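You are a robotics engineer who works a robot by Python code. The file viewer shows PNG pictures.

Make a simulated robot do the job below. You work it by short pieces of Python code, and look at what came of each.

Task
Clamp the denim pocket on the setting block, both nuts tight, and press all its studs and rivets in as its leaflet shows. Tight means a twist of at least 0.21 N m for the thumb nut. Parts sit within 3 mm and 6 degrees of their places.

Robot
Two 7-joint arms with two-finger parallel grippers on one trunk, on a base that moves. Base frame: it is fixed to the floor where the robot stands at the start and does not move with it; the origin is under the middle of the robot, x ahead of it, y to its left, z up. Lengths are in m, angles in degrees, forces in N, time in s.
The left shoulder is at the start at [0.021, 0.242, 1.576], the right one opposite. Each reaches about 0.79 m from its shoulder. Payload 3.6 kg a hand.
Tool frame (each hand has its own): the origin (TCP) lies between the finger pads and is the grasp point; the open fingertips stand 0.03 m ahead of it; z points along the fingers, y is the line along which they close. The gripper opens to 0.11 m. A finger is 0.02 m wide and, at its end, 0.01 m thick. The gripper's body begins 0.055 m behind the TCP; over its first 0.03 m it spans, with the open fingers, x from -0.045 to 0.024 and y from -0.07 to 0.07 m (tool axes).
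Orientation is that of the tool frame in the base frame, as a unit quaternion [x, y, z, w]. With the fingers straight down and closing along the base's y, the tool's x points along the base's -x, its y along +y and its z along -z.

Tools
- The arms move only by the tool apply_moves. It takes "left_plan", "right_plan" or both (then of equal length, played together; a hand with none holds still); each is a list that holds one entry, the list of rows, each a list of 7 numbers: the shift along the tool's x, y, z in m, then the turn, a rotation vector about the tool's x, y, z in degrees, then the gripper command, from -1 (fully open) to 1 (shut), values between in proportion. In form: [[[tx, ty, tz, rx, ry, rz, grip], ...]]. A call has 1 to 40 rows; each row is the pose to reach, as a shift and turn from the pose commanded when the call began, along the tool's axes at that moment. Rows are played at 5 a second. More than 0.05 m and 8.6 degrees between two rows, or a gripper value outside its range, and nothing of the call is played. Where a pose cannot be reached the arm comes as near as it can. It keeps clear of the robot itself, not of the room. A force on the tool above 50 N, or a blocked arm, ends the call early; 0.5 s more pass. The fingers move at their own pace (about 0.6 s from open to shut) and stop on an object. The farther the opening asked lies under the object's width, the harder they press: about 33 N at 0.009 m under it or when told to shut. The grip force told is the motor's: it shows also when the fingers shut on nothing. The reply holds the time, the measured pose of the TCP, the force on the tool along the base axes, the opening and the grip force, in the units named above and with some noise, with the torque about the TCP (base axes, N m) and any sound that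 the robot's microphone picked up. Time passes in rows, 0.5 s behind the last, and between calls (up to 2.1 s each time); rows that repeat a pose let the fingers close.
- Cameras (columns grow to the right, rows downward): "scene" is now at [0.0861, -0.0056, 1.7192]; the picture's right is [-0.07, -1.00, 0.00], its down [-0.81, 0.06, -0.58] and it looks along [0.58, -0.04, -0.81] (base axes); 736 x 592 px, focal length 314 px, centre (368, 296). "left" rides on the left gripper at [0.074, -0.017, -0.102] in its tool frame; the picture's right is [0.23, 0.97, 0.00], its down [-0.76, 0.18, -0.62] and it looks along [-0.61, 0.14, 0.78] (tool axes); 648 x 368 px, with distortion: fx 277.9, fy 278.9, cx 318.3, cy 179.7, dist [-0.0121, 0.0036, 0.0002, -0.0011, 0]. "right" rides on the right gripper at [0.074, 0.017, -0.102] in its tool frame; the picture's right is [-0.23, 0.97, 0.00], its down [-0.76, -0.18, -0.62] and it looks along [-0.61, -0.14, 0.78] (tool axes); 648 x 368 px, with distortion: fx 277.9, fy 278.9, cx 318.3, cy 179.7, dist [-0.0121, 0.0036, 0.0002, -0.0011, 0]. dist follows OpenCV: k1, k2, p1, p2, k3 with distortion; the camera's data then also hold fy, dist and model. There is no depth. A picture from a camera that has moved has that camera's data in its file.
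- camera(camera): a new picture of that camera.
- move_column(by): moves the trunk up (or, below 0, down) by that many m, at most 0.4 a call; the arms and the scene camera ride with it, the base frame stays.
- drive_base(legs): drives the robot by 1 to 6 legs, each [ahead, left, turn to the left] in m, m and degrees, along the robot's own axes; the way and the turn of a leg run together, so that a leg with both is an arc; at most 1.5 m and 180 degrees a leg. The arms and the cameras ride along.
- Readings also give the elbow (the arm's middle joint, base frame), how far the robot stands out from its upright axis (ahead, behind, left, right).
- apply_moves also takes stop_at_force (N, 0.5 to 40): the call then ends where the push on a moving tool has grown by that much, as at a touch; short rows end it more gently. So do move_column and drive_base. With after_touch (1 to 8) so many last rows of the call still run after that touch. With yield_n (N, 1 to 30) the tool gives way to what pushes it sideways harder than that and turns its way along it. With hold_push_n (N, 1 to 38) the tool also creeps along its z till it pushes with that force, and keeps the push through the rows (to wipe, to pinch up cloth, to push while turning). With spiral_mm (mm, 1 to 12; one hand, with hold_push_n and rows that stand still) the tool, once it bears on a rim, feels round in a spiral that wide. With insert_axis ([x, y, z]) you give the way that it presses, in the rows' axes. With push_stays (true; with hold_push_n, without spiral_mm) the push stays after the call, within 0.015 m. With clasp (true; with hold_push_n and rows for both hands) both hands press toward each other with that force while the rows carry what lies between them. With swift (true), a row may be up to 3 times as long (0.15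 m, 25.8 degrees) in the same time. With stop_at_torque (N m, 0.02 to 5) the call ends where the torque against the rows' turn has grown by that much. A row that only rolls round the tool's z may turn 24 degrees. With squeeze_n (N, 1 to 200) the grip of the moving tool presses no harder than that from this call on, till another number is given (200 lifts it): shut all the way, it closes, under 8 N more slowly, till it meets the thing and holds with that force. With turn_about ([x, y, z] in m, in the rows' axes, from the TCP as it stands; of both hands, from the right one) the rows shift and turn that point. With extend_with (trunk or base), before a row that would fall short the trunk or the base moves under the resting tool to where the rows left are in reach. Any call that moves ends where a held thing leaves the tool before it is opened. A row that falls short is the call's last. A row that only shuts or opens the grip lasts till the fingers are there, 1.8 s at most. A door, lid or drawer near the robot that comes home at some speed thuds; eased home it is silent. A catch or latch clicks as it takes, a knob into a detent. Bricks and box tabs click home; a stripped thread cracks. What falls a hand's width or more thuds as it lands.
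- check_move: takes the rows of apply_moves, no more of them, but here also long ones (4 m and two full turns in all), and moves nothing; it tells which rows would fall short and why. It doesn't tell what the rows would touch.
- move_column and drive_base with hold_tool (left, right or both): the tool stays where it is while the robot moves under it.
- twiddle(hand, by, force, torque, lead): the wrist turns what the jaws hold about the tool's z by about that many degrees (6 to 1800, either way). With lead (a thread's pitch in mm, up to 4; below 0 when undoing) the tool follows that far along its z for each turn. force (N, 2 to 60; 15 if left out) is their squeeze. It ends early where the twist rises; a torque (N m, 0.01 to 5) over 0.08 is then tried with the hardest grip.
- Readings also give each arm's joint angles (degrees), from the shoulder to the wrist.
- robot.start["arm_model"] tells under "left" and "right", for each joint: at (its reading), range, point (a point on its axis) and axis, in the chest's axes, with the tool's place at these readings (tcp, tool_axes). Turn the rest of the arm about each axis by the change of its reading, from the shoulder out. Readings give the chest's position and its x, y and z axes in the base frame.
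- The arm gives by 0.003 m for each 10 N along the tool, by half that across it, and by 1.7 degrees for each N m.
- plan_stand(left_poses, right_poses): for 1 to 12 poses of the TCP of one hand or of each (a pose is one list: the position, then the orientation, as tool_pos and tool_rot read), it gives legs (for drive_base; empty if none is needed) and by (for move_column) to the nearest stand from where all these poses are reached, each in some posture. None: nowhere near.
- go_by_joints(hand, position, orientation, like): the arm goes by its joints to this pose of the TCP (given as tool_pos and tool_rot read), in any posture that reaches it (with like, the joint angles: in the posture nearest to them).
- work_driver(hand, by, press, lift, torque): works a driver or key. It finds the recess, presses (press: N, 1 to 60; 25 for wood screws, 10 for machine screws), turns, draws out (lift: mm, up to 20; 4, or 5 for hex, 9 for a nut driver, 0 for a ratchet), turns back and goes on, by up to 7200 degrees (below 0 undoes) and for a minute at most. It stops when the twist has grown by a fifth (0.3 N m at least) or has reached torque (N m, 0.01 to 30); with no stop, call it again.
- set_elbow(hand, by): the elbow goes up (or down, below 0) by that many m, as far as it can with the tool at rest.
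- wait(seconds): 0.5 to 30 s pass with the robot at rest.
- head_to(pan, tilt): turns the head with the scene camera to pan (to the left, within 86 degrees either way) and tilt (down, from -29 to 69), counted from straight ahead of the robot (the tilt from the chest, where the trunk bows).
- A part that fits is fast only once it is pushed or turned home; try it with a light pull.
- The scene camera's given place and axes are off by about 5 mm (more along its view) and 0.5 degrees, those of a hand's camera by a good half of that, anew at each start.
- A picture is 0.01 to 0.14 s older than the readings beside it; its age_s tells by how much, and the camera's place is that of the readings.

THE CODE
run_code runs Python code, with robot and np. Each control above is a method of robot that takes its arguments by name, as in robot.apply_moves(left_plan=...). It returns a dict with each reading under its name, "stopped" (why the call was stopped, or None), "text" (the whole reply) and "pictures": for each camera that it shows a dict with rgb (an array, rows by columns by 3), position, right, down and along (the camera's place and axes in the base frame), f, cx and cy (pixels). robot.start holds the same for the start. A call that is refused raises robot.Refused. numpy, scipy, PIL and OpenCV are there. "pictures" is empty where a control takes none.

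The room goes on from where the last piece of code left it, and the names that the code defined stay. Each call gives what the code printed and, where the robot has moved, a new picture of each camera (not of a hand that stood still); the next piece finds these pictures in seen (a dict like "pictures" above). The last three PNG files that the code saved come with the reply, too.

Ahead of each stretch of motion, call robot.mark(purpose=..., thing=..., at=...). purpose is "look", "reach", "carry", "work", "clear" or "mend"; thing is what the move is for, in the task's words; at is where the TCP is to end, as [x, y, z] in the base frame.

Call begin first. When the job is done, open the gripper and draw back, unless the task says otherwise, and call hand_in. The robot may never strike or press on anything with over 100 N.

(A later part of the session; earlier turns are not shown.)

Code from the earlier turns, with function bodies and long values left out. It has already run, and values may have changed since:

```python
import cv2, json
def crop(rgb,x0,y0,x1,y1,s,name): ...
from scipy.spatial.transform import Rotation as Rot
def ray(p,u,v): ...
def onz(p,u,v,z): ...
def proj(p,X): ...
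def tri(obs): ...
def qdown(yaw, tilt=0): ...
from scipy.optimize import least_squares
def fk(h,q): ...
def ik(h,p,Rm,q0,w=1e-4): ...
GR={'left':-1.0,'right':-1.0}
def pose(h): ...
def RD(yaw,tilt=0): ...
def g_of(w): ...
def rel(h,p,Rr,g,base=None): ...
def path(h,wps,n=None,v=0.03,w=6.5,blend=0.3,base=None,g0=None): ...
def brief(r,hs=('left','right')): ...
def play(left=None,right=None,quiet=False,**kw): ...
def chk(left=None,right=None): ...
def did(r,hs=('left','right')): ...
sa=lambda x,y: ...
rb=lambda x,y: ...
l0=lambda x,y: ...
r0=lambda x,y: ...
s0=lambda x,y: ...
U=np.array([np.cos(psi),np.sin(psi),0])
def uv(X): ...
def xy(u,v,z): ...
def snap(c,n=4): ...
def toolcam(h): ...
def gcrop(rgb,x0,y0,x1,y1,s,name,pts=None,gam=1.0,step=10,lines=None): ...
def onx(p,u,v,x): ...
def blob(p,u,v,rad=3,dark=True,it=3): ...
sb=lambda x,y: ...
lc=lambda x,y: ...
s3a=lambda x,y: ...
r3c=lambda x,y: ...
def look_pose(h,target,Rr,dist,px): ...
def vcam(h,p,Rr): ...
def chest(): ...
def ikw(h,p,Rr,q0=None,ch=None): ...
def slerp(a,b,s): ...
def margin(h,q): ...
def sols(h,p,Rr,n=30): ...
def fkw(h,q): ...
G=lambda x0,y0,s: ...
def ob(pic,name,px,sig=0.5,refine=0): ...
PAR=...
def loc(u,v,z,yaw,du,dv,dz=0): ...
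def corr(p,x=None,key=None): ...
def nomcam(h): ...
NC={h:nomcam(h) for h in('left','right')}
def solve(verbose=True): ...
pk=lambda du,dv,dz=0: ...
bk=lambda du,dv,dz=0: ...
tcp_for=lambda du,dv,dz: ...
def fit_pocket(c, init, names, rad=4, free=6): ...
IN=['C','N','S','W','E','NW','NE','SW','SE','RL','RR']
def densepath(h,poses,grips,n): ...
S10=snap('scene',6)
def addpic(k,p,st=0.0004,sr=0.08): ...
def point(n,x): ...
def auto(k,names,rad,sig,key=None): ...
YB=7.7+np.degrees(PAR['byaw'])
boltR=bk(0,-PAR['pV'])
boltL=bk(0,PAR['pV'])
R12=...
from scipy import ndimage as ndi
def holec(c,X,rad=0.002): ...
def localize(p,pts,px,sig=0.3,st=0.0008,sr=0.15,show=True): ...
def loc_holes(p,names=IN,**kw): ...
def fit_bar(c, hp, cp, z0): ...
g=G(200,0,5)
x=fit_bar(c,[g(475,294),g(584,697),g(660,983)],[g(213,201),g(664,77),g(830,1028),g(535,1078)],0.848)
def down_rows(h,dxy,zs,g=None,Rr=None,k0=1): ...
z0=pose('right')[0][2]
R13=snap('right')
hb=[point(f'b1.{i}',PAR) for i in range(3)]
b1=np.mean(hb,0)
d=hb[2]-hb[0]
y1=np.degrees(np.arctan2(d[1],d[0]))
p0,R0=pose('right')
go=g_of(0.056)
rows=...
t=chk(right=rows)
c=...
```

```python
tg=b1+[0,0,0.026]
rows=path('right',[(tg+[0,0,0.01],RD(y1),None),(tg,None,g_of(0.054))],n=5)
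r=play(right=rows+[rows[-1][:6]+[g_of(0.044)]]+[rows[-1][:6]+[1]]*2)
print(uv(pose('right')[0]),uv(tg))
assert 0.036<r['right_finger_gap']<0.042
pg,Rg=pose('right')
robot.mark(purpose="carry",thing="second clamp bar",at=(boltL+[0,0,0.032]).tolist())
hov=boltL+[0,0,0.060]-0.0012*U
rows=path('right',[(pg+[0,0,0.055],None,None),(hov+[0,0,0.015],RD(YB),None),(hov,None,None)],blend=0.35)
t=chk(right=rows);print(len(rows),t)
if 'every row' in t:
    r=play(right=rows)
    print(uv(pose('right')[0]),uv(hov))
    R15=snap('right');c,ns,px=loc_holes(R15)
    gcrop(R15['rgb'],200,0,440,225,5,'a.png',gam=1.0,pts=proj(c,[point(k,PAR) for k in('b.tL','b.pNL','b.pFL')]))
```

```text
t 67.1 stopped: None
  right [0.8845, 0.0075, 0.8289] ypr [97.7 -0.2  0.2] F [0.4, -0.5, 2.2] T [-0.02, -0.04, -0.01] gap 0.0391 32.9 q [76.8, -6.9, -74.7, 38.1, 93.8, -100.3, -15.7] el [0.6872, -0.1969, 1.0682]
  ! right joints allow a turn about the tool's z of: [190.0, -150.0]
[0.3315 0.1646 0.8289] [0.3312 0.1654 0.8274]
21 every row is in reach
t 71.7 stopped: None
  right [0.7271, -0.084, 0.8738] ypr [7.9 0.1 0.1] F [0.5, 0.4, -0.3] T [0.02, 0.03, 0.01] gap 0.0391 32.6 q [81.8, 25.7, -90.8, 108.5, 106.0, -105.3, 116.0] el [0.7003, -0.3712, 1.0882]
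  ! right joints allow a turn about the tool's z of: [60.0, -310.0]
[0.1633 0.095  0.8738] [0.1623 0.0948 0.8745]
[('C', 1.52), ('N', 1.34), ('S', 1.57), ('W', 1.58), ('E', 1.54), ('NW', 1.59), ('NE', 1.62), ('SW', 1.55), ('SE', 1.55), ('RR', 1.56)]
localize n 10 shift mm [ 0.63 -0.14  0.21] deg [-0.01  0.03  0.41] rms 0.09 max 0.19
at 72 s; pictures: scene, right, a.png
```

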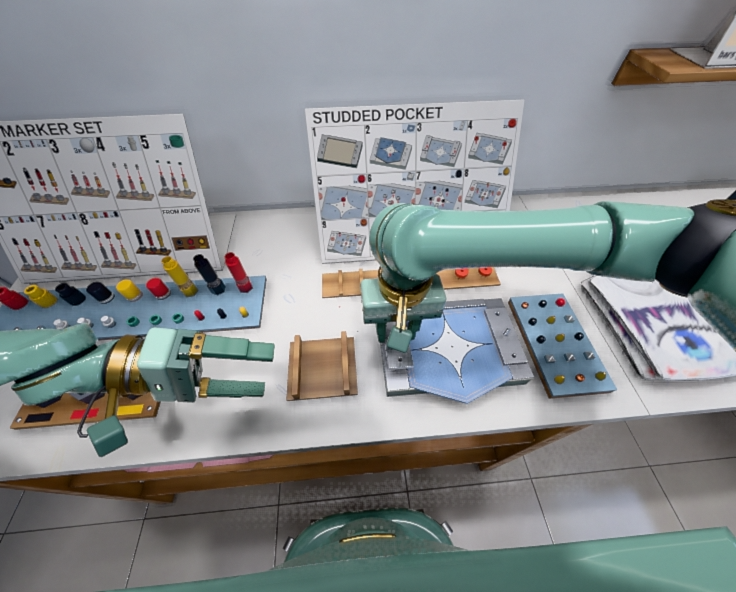

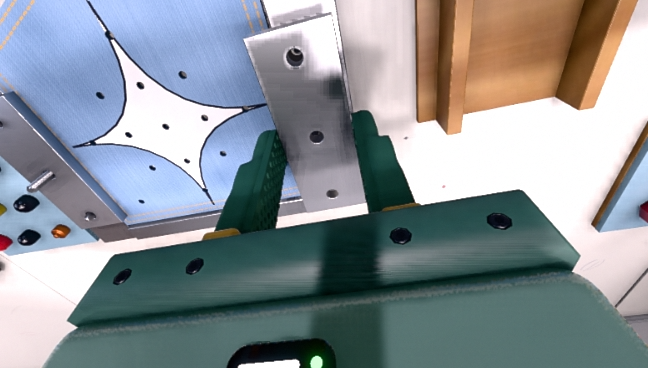

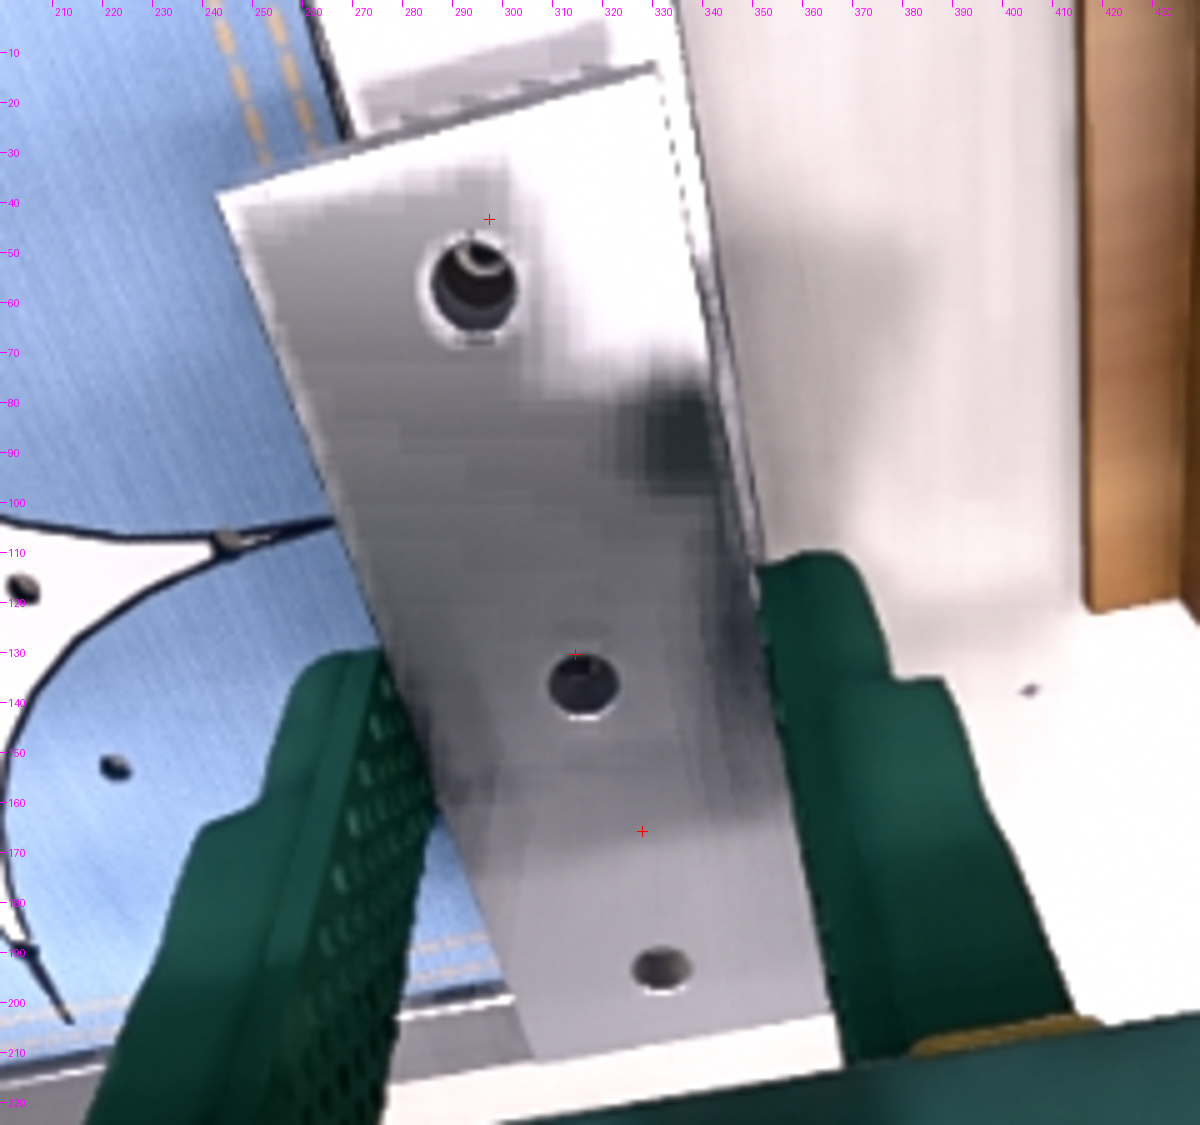

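```python
S15=snap('scene',6)
c10=corr(S10,key='S10');c15=corr(S15)
for k in ['C','N','S','E','NE','SE','SW','RR']:
    a=blob(S10,*proj(c10,point('q.'+k,PAR)),2);b=blob(S15,*a,2);print(k,np.round(np.array(b)-a,2))
def shift(a,b,x0,y0,x1,y1):
    A=a['rgb'][y0:y1,x0:x1].astype(np.float32).mean(2);B=b['rgb'][y0:y1,x0:x1].astype(np.float32).mean(2)
    w=np.eye(2,3,dtype=np.float32);_,w=cv2.findTransformECC(A,B,w,cv2.MOTION_TRANSLATION,(3,100,1e-6),None,1);return w[:,2].round(2)
print('block NR',shift(S10,S15,515,372,538,390),'NL',shift(S10,S15,380,386,400,400),'FR',shift(S10,S15,480,294,506,304),'tray',shift(S10,S15,545,365,620,400),'tip',shift(S10,S15,450,390,480,408),'markers',shift(S10,S15,170,250,270,325))
c=localize(R15,np.array([point('q.'+k,PAR) for k,_ in ns]),np.array(px),sr=0.4,st=0.0015)
g=G(200,0,5)
x=fit_bar(c,[g(475,286),g(583,684),g(662,969)],[g(216,196),g(657,70),g(832,1013),g(537,1063)],0.848)
print('bolt',uv(boltL),YB,'delta',uv(boltL)-uv(x[:3]))
gcrop(R15['rgb'],0,0,340,250,4,'a.png',gam=1.0,pts=proj(c,[point(k,PAR) for k in('b.tR','b.pNR','b.pFR','b.FRo','b.sR','b.sL','b.NLi','b.NLo')]),lines=[proj(c,[bk(u,PAR[w]*s) for u in np.linspace(-0.08,0.08,9)]) for w,s in(('wi',1),('wo',1))])
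```

```text
C [0.04 0.06]
N [-0.1 -0.1]
S [ 0.14 -0.12]
E [-0.15 -0.05]
NE [ 0.01 -0.03]
SE [ 0.18 -0.05]
SW [ 0.12 -0.  ]
RR [ 0.18 -0.24]
block NR [-2.33  0.63] NL [-0.05 -0.02] FR [ 0.19 -0.09] tray [-0.38 -1.73] tip [ 0.08 -0.11] markers [-0.1  -0.04]
localize n 10 shift mm [ 0.69 -0.24  0.36] deg [0.01 0.09 0.46] rms 0.06 max 0.14
bar [0.1623 0.0961 0.8465] ypr [ 8.8  -0.03 -0.09] rms 0.201
bolt [0.1635 0.0948 0.8145] 8.051948645399316 delta [ 0.0011 -0.0013 -0.032 ]
at 72 s; pictures: a.png
```

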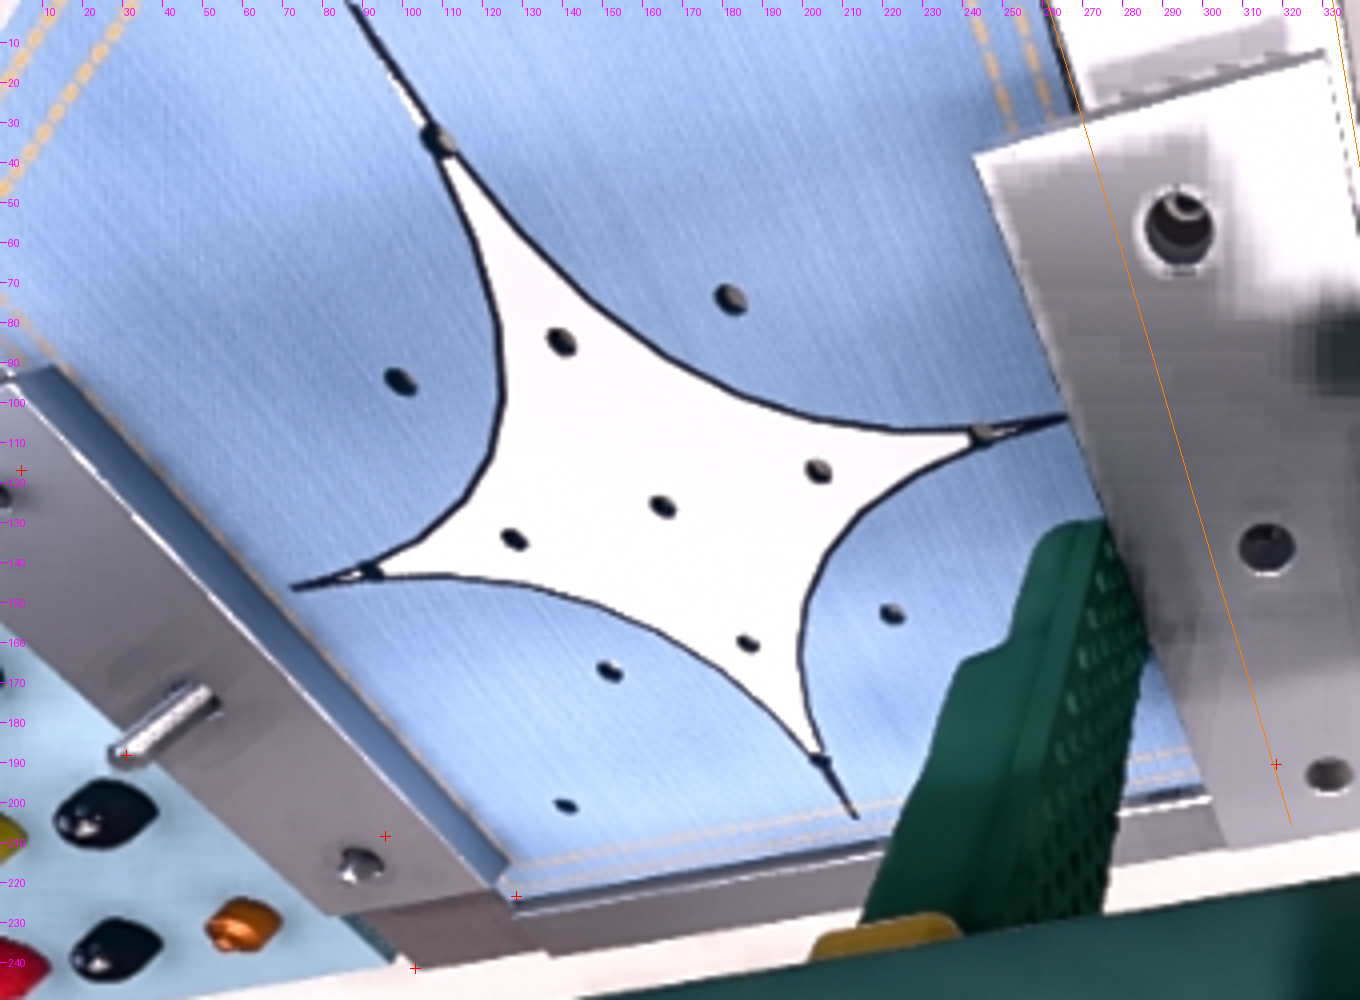

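```python
p0,R0=pose('right');z0=p0[2]
Rn=Rot.from_euler('z',np.radians(YB)-x[3])*R0
r=play(right=down_rows('right',boltL-x[:3],[0.0005,0.0015,0.004,0.007,0.011,0.015,0.018,0.021,0.023,0.025,0.0265,0.028,0.0295,0.031],Rr=Rn),stop_at_force=4)
print(uv(pose('right')[0]),'down',z0-pose('right')[0][2])
R16=snap('right');gcrop(R16['rgb'],200,0,440,225,4,'a.png')
```

```text
t 74.8 stopped: stopped in row 13 (right hand): the force on the tool changed by as much as was asked; the commanded pose now lies on the row's line, as far along as the tool got
  right [0.7278, -0.085, 0.8489] ypr [ 7.5 -0.   0.2] F [0.0, 0.3, -1.1] T [0.01, 0.0, 0.0] gap 0.0391 32.8 q [78.7, 25.7, -91.5, 106.8, 101.6, -103.0, 114.2] el [0.6958, -0.3699, 1.0717]
  ! right joints allow a turn about the tool's z of: [60.0, -290.0]
  ! stopped in row 13 (right hand): the force on the tool changed by as much as was asked; the commanded pose now lies on the row's line, as far along as the tool got
[0.1639 0.0939 0.8489] down 0.024900000000000033
at 75 s; pictures: scene, right, a.png
```

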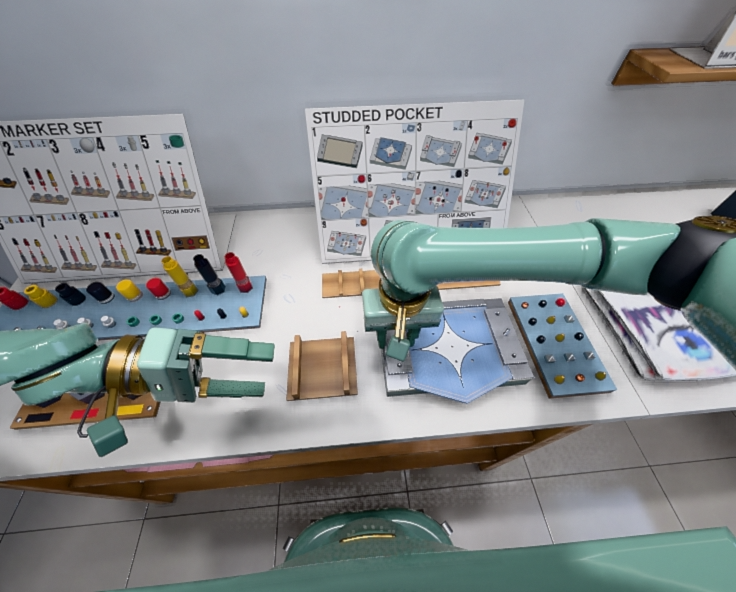

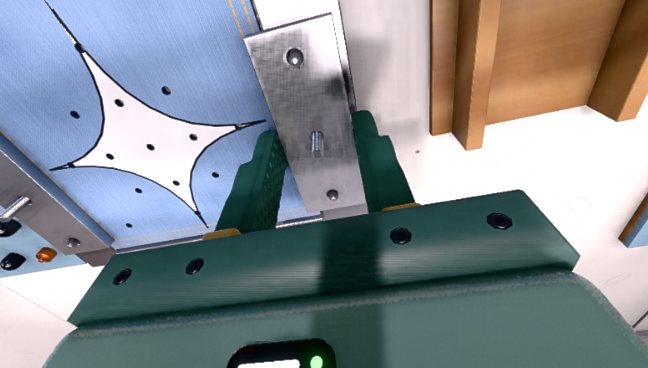

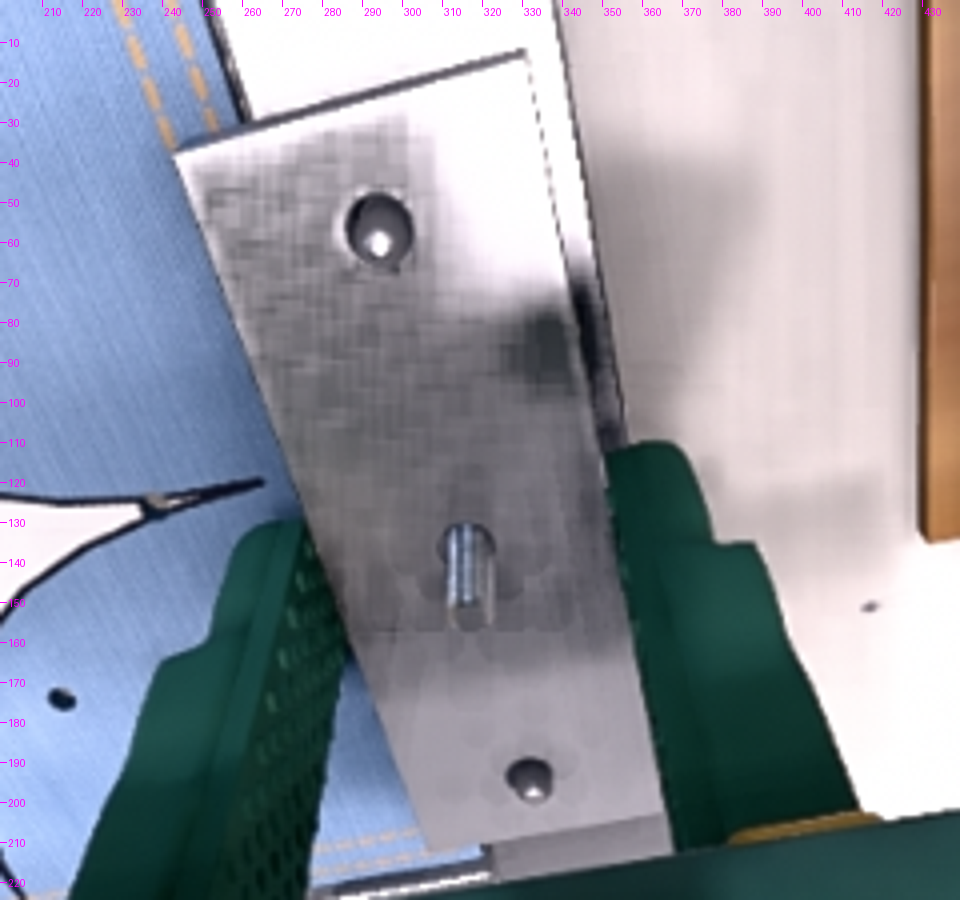

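```python
n1=point('n1',PAR);n2=point('n2',PAR)
p0,R0=pose('right');go=g_of(0.056)
robot.mark(purpose="reach",thing="thumb nut",at=(n1+[0,0,0.022]).tolist())
rows=[[0,0,0,0,0,0,g_of(0.048)],[0,0,-0.001,0,0,0,go]]+path('right',[(p0+[0,0,0.04],None,None),(n1+[0,0,0.085],RD(YB),g_of(0.044)),(n1+[0,0,0.048],None,None)],g0=go,blend=0.4)
t=chk(right=rows);print(len(rows),t)
if 'every row' in t:
    r=play(right=rows);print(uv(pose('right')[0]))
    R17=snap('right');c=corr(R17)
    gcrop(R17['rgb'],190,40,410,200,6,'a.png',gam=1.0,pts=proj(c,[n1,n2]))
    L17=snap('left');gcrop(L17['rgb'],250,0,390,170,7,'b.png',gam=0.8)
```

```text
16 every row is in reach
t 78.6 stopped: None
  right [0.9159, -0.2273, 0.8483] ypr [ 8.   0.3 -0.3] F [0.2, -0.4, -0.2] T [0.01, -0.02, -0.02] gap 0.0442 0.1 q [78.9, 31.8, -80.4, 68.6, 105.3, -99.9, 66.4] el [0.69, -0.4042, 1.0851]
  ! right joints allow a turn about the tool's z of: [110.0, -240.0]
[ 0.3312 -0.0723  0.8483]
at 79 s; pictures: scene, right, a.png, b.png
```

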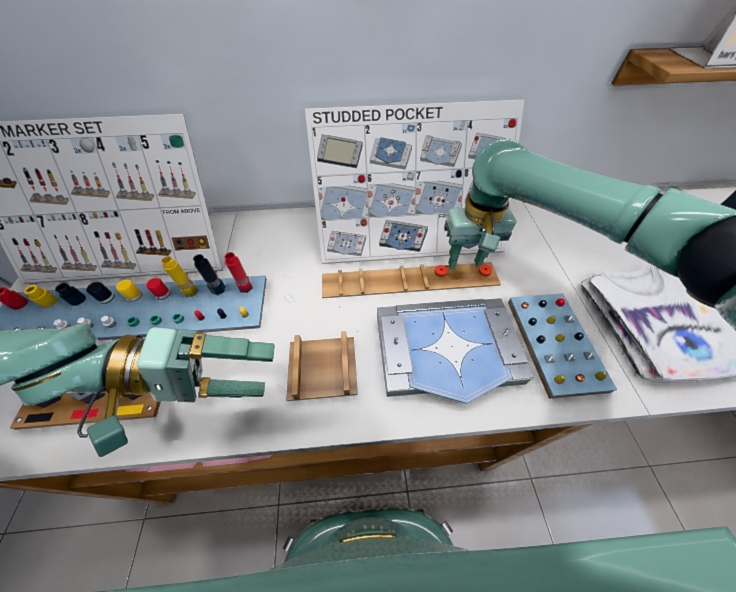

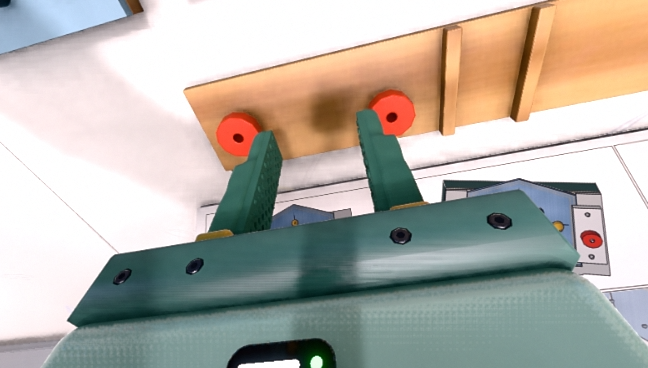

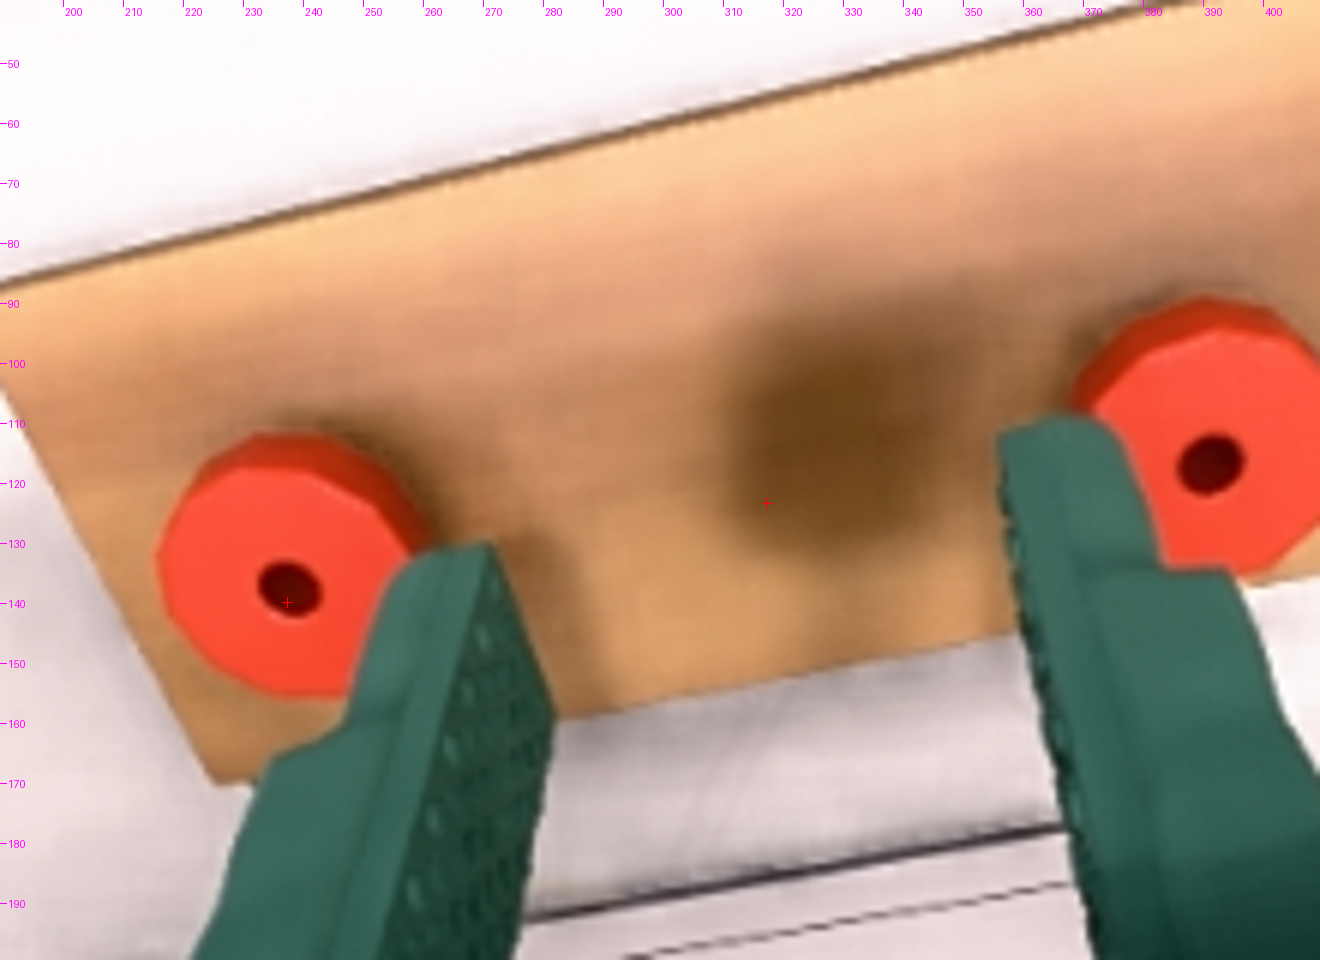

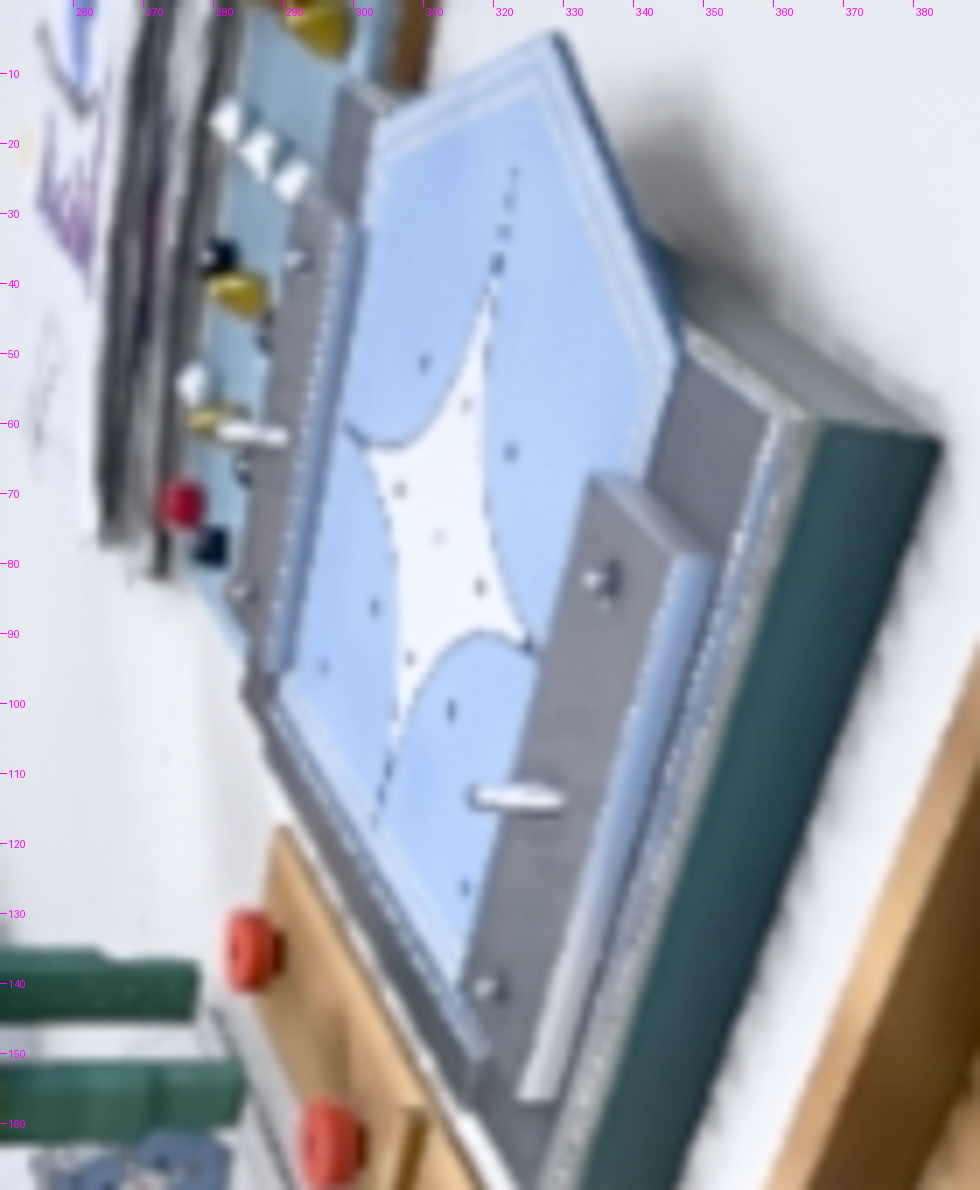

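```python
for rw in rows: print(uv(p0+R0.apply(rw[:3])).round(3),end=' ')
print()
print(r['text'])
g=G(190,40,6);c=corr(R17);cl=corr(L17,key='L10');S17=snap('scene',6)
gcrop(S17['rgb'],420,255,510,295,12,'a.png')
gcrop(R17['rgb'],350,70,440,150,10,'b.png')
print(uv(onz(c,*g(1211,464),0.8014)),uv(onz(c,*g(289,589),0.8014)),uv(n2))
gl_=G(250,0,7)
print(tri([(c,*g(1211,464)),(cl,*gl_(313,1143))]),tri([(c,*g(289,589)),(cl,*gl_(236,951))]))
```

```text
[0.164 0.094 0.849] [0.164 0.094 0.85 ] [0.164 0.094 0.854] [0.164 0.094 0.869] [0.169 0.089 0.887] [0.187 0.071 0.889] [0.207 0.051 0.888] [0.227 0.031 0.888] [0.247 0.012 0.888] [ 0.267 -0.008  0.887] [ 0.287 -0.028  0.887] [ 0.307 -0.047  0.887] [ 0.326 -0.066  0.885] [ 0.332 -0.072  0.869] [ 0.332 -0.072  0.854] [ 0.332 -0.072  0.849] 
clock: 78.6
left_tool_pos: [0.6181, 0.1156, 0.9304]
left_tool_rot: [-0.053, 0.817, -0.574, 0.037]
left_contact_force: [0.5, 0.1, -0.1]
left_ft_torque: [-0.01, -0.05, -0.06]
left_finger_gap: 0.1097
left_finger_force: 0.0
left_joint angles: [112.5, 63.3, -147.2, 126.1, -156.9, -30.6, -43.3]
left_elbow: [0.4666, 0.4727, 1.1884]
right_tool_pos: [0.9159, -0.2273, 0.8483]
right_tool_rot: [-0.07, 0.998, -0.003, -0.002]
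right_contact_force: [0.2, -0.4, -0.2]
right_ft_torque: [0.01, -0.02, -0.02]
right_finger_gap: 0.0442
right_finger_force: 0.1
right_joint angles: [78.9, 31.8, -80.4, 68.6, 105.3, -99.9, 66.4]
right_elbow: [0.69, -0.4042, 1.0851]
right joints allow a turn about the tool's z of: [110.0, -240.0]
trunk travel left (down, up): [-0.291, 0.472]
robot x, y, heading: [0.3046, -0.0675, 7.6]
stands out: [0.644, 0.319, 0.591, 0.452]
chest position: [0.3591, -0.0616, 1.1773]
chest axes: [[0.9796, 0.1269, -0.1561], [-0.1285, 0.9917, 0.0], [0.1548, 0.0201, 0.9877]]
head pan, tilt: [-4.2, 54.2]
[ 0.3373 -0.0286  0.8014] [ 0.3309 -0.1234  0.8014] [ 0.3324 -0.1243  0.8012]
(array([ 0.9161, -0.1831,  0.8011]), [4.394812860684537e-05, 4.394812860698559e-05]) (array([ 0.9232, -0.278 ,  0.8008]), [0.0004306633956062051, 0.0004306633956063398])
at 79 s; pictures: a.png, b.png
```

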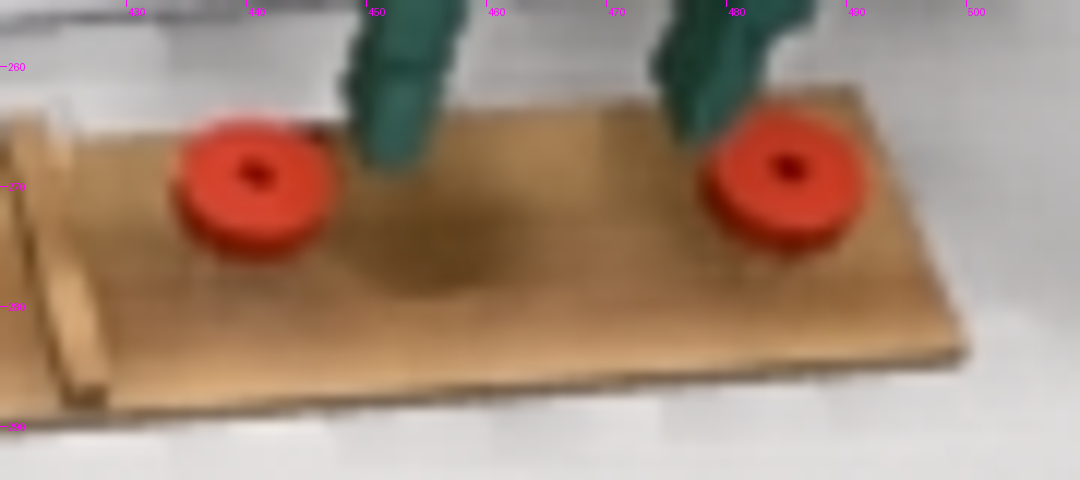

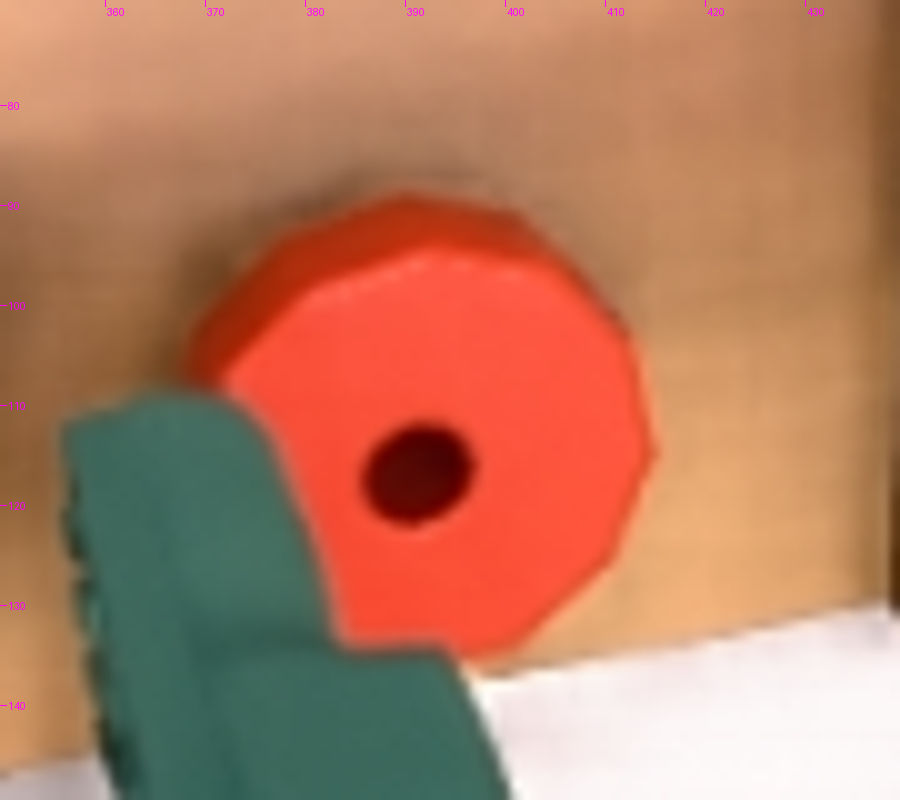

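```python
print('rail',[uv(onz(c,u,v,0.7954)) for u,v in((447,28),(461,26),(443,135),(455,133))])
g=G(350,70,10);vs=np.array([onz(c,*g(*q),0.8011) for q in((222,377),(310,292),(437,245),(550,262),(627,335),(656,455),(612,565),(515,650))])
n1=onz(c,*g(418,473),0.8011);dd=vs-n1;print(np.linalg.norm(dd,axis=1),(np.degrees(np.arctan2(dd[:,1],dd[:,0]))%30).round(1))
```

```text
rail [array([0.2971, 0.0032, 0.7954]), array([0.2977, 0.0101, 0.7954]), array([0.3603, 0.0043, 0.7954]), array([0.3605, 0.0117, 0.7954])]
[0.0137 0.0137 0.0139 0.014  0.0137 0.014  0.0141 0.0142] [29.4  0.7 29.9  2.4  4.1  0.1  0.1 29. ]
at 79 s; pictures: none, as the robot has not moved
```

```python
p0,R0=pose('right');tg=n1+[0,0,0.023]
robot.mark(purpose="reach",thing="thumb nut",at=tg.tolist())
rows=path('right',[(tg+[0,0,0.022],RD(15),g_of(0.038)),(tg,None,None)],v=0.018,blend=0.45)
r=play(right=rows,stop_at_force=6) if False else play(right=rows)
print(uv(pose('right')[0]),uv(tg))
Rn1=snap('right',2)
r=play(right=[[0,0,0,0,0,0,g_of(0.03)]]+[[0,0,0,0,0,0,1]]*2)
Rn2=snap('right',2)
gcrop(Rn1['rgb'],250,80,390,200,6,'a.png');gcrop(Rn2['rgb'],250,80,390,200,6,'b.png')
```

```text
t 80.2 stopped: None
  right [0.9164, -0.1809, 0.8268] ypr [14.7 -0.1  0.1] F [0.1, -0.1, -0.1] T [0.01, 0.01, -0.01] gap 0.0382 0.1 q [77.1, 24.3, -80.4, 62.8, 101.7, -97.4, 60.5] el [0.6973, -0.3641, 1.0674]
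  ! right joints allow a turn about the tool's z of: [110.0, -230.0]
[ 0.3379 -0.0264  0.8268] [ 0.3374 -0.0285  0.8241]
t 81.4 stopped: None
  right [0.9166, -0.1826, 0.8267] ypr [14.7 -0.   0.1] F [-0.3, 0.2, 0.9] T [-0.04, 0.02, 0.0] gap 0.0262 32.8 q [77.1, 24.2, -80.4, 62.6, 101.8, -97.5, 60.3] el [0.6973, -0.3641, 1.0674]
  ! right joints allow a turn about the tool's z of: [110.0, -230.0]
at 81 s; pictures: scene, right, a.png, b.png
```

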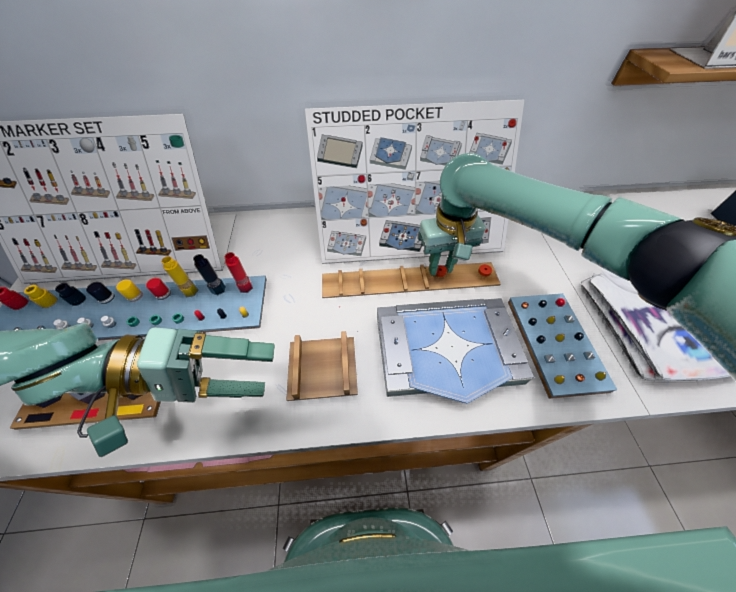

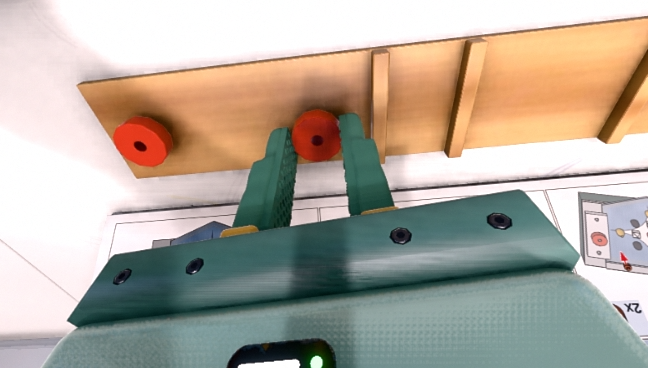

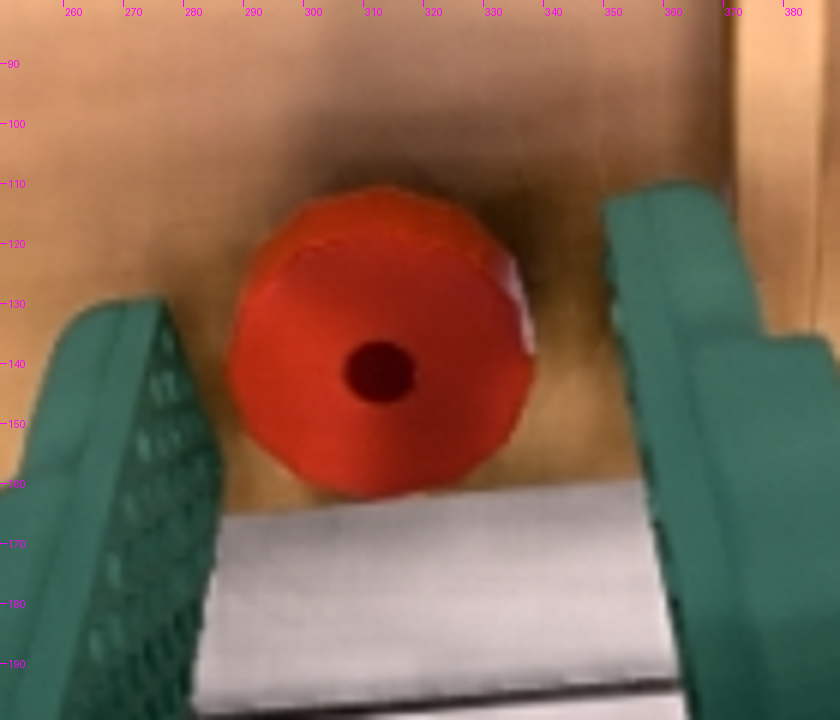

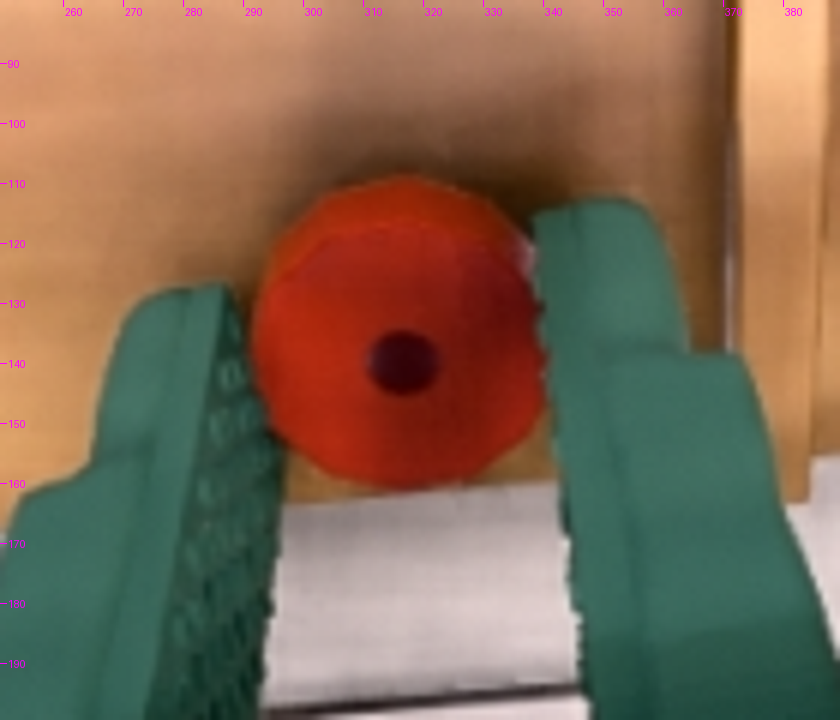

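```python
NCc={h:corr(NC[h]) for h in NC}
pg,Rg=pose('right');g=G(250,80,6)
zt=pg[2]-0.8011
nut_t=onz(NCc['right'],*g(403,362),zt);print('nut top in tool',nut_t)
boltTop=PAR['bz']+PAR['bh']
for yw in(98,75,45):
    Rn=RD(yw);hov=np.r_[boltL[:2],boltTop+0.015+0.004]-Rn.apply(nut_t)
    rows=[rel('right',pg+[0,0,0.06],Rg,1),rel('right',hov+[0,0,0.012],Rn,1),rel('right',hov,Rn,1),rel('right',hov-[0,0,0.02],Rn,1)]+[rel('right',hov-[0,0,0.02],RD(yw-a),1) for a in(45,90,120,140)]
    print(yw,chk(right=rows))
```

```text
nut top in tool [ 0.0006 -0.0001  0.0256]
98 every row is in reach
75 every row is in reach
45 right hand would fall short: row 8 (row 8: joint 3, 7 at its end (1 is at the shoulder); short by 0.001 m and 19.0 degrees; another posture of the arm reaches the last pose; with extend_with the robot looks for a place from which the rows are in reach)
at 81 s; pictures: scene
```

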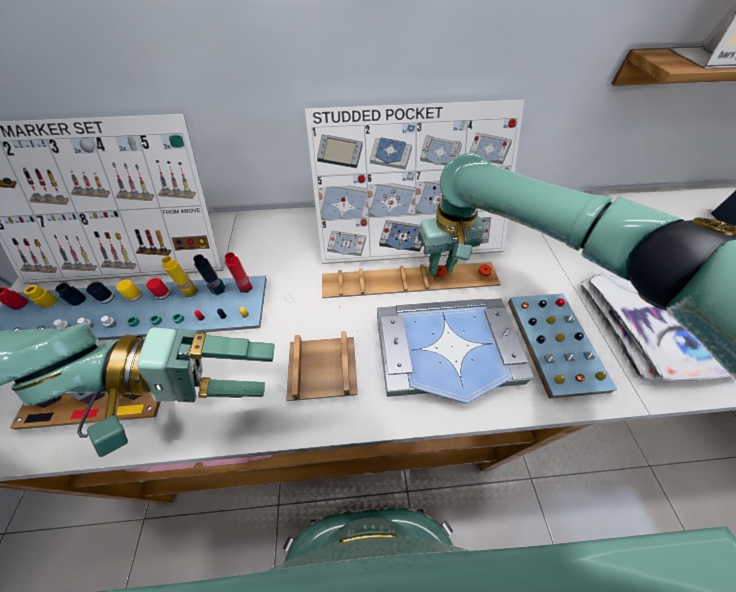

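```python
yw=170;Rn=RD(yw);hov=np.r_[boltL[:2],boltTop+0.015+0.004]-Rn.apply(nut_t)
p0,R0=pose('right')
rows=path('right',[(p0+[0,0,0.065],RD(35),None),(hov+[0,0,0.014],RD(yw-8),None),(hov,Rn,None)],w=7.8,blend=0.3,n=26)
print(max(np.abs(np.diff(np.array(rows)[:,5]))))
t=chk(right=rows+[rel('right',hov-[0,0,0.02],RD(yw-a),1) for a in(0,60,120,180,200)]);print(len(rows),t)
if 'every row' in t:
    robot.mark(purpose="carry",thing="thumb nut",at=(hov-[0,0,0.004]).tolist())
    r=play(right=rows);print(uv(pose('right')[0]),uv(hov))
    R18=snap('right');c,ns,px=loc_holes(R18,sr=0.3,st=0.0015)
    gcrop(R18['rgb'],230,20,410,215,6,'a.png',gam=1.0,pts=proj(c,[point('b.tL',PAR),boltL+[0,0,0.006],bk(0.042,PAR['pV'],0.006),bk(-0.042,PAR['pV'],0.006)]))
    L18=snap('left');gcrop(L18['rgb'],270,60,370,160,9,'b.png',gam=0.8)
```

```text
7.466129439187007
26 every row is in reach
t 86.9 stopped: None
  right [0.7269, -0.085, 0.8806] ypr [170.2   0.2  -0.1] F [-0.7, -0.4, -1.6] T [-0.02, 0.01, -0.02] gap 0.0262 33.4 q [70.0, 25.0, -76.1, 109.8, 107.8, -122.9, -40.7] el [0.6825, -0.3706, 1.0405]
  ! right joints allow a turn about the tool's z of: [220.0, -150.0]
[0.163  0.094  0.8806] [0.1628 0.0948 0.8819]
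[('C', 1.59), ('S', 1.64), ('W', 1.6), ('E', 1.59), ('NW', 1.45), ('SW', 1.52), ('SE', 1.49)]
localize n 7 shift mm [ 0.24 -0.97 -0.42] deg [-0.05 -0.09 -0.29] rms 0.07 max 0.13
at 87 s; pictures: scene, right, a.png, b.png
```

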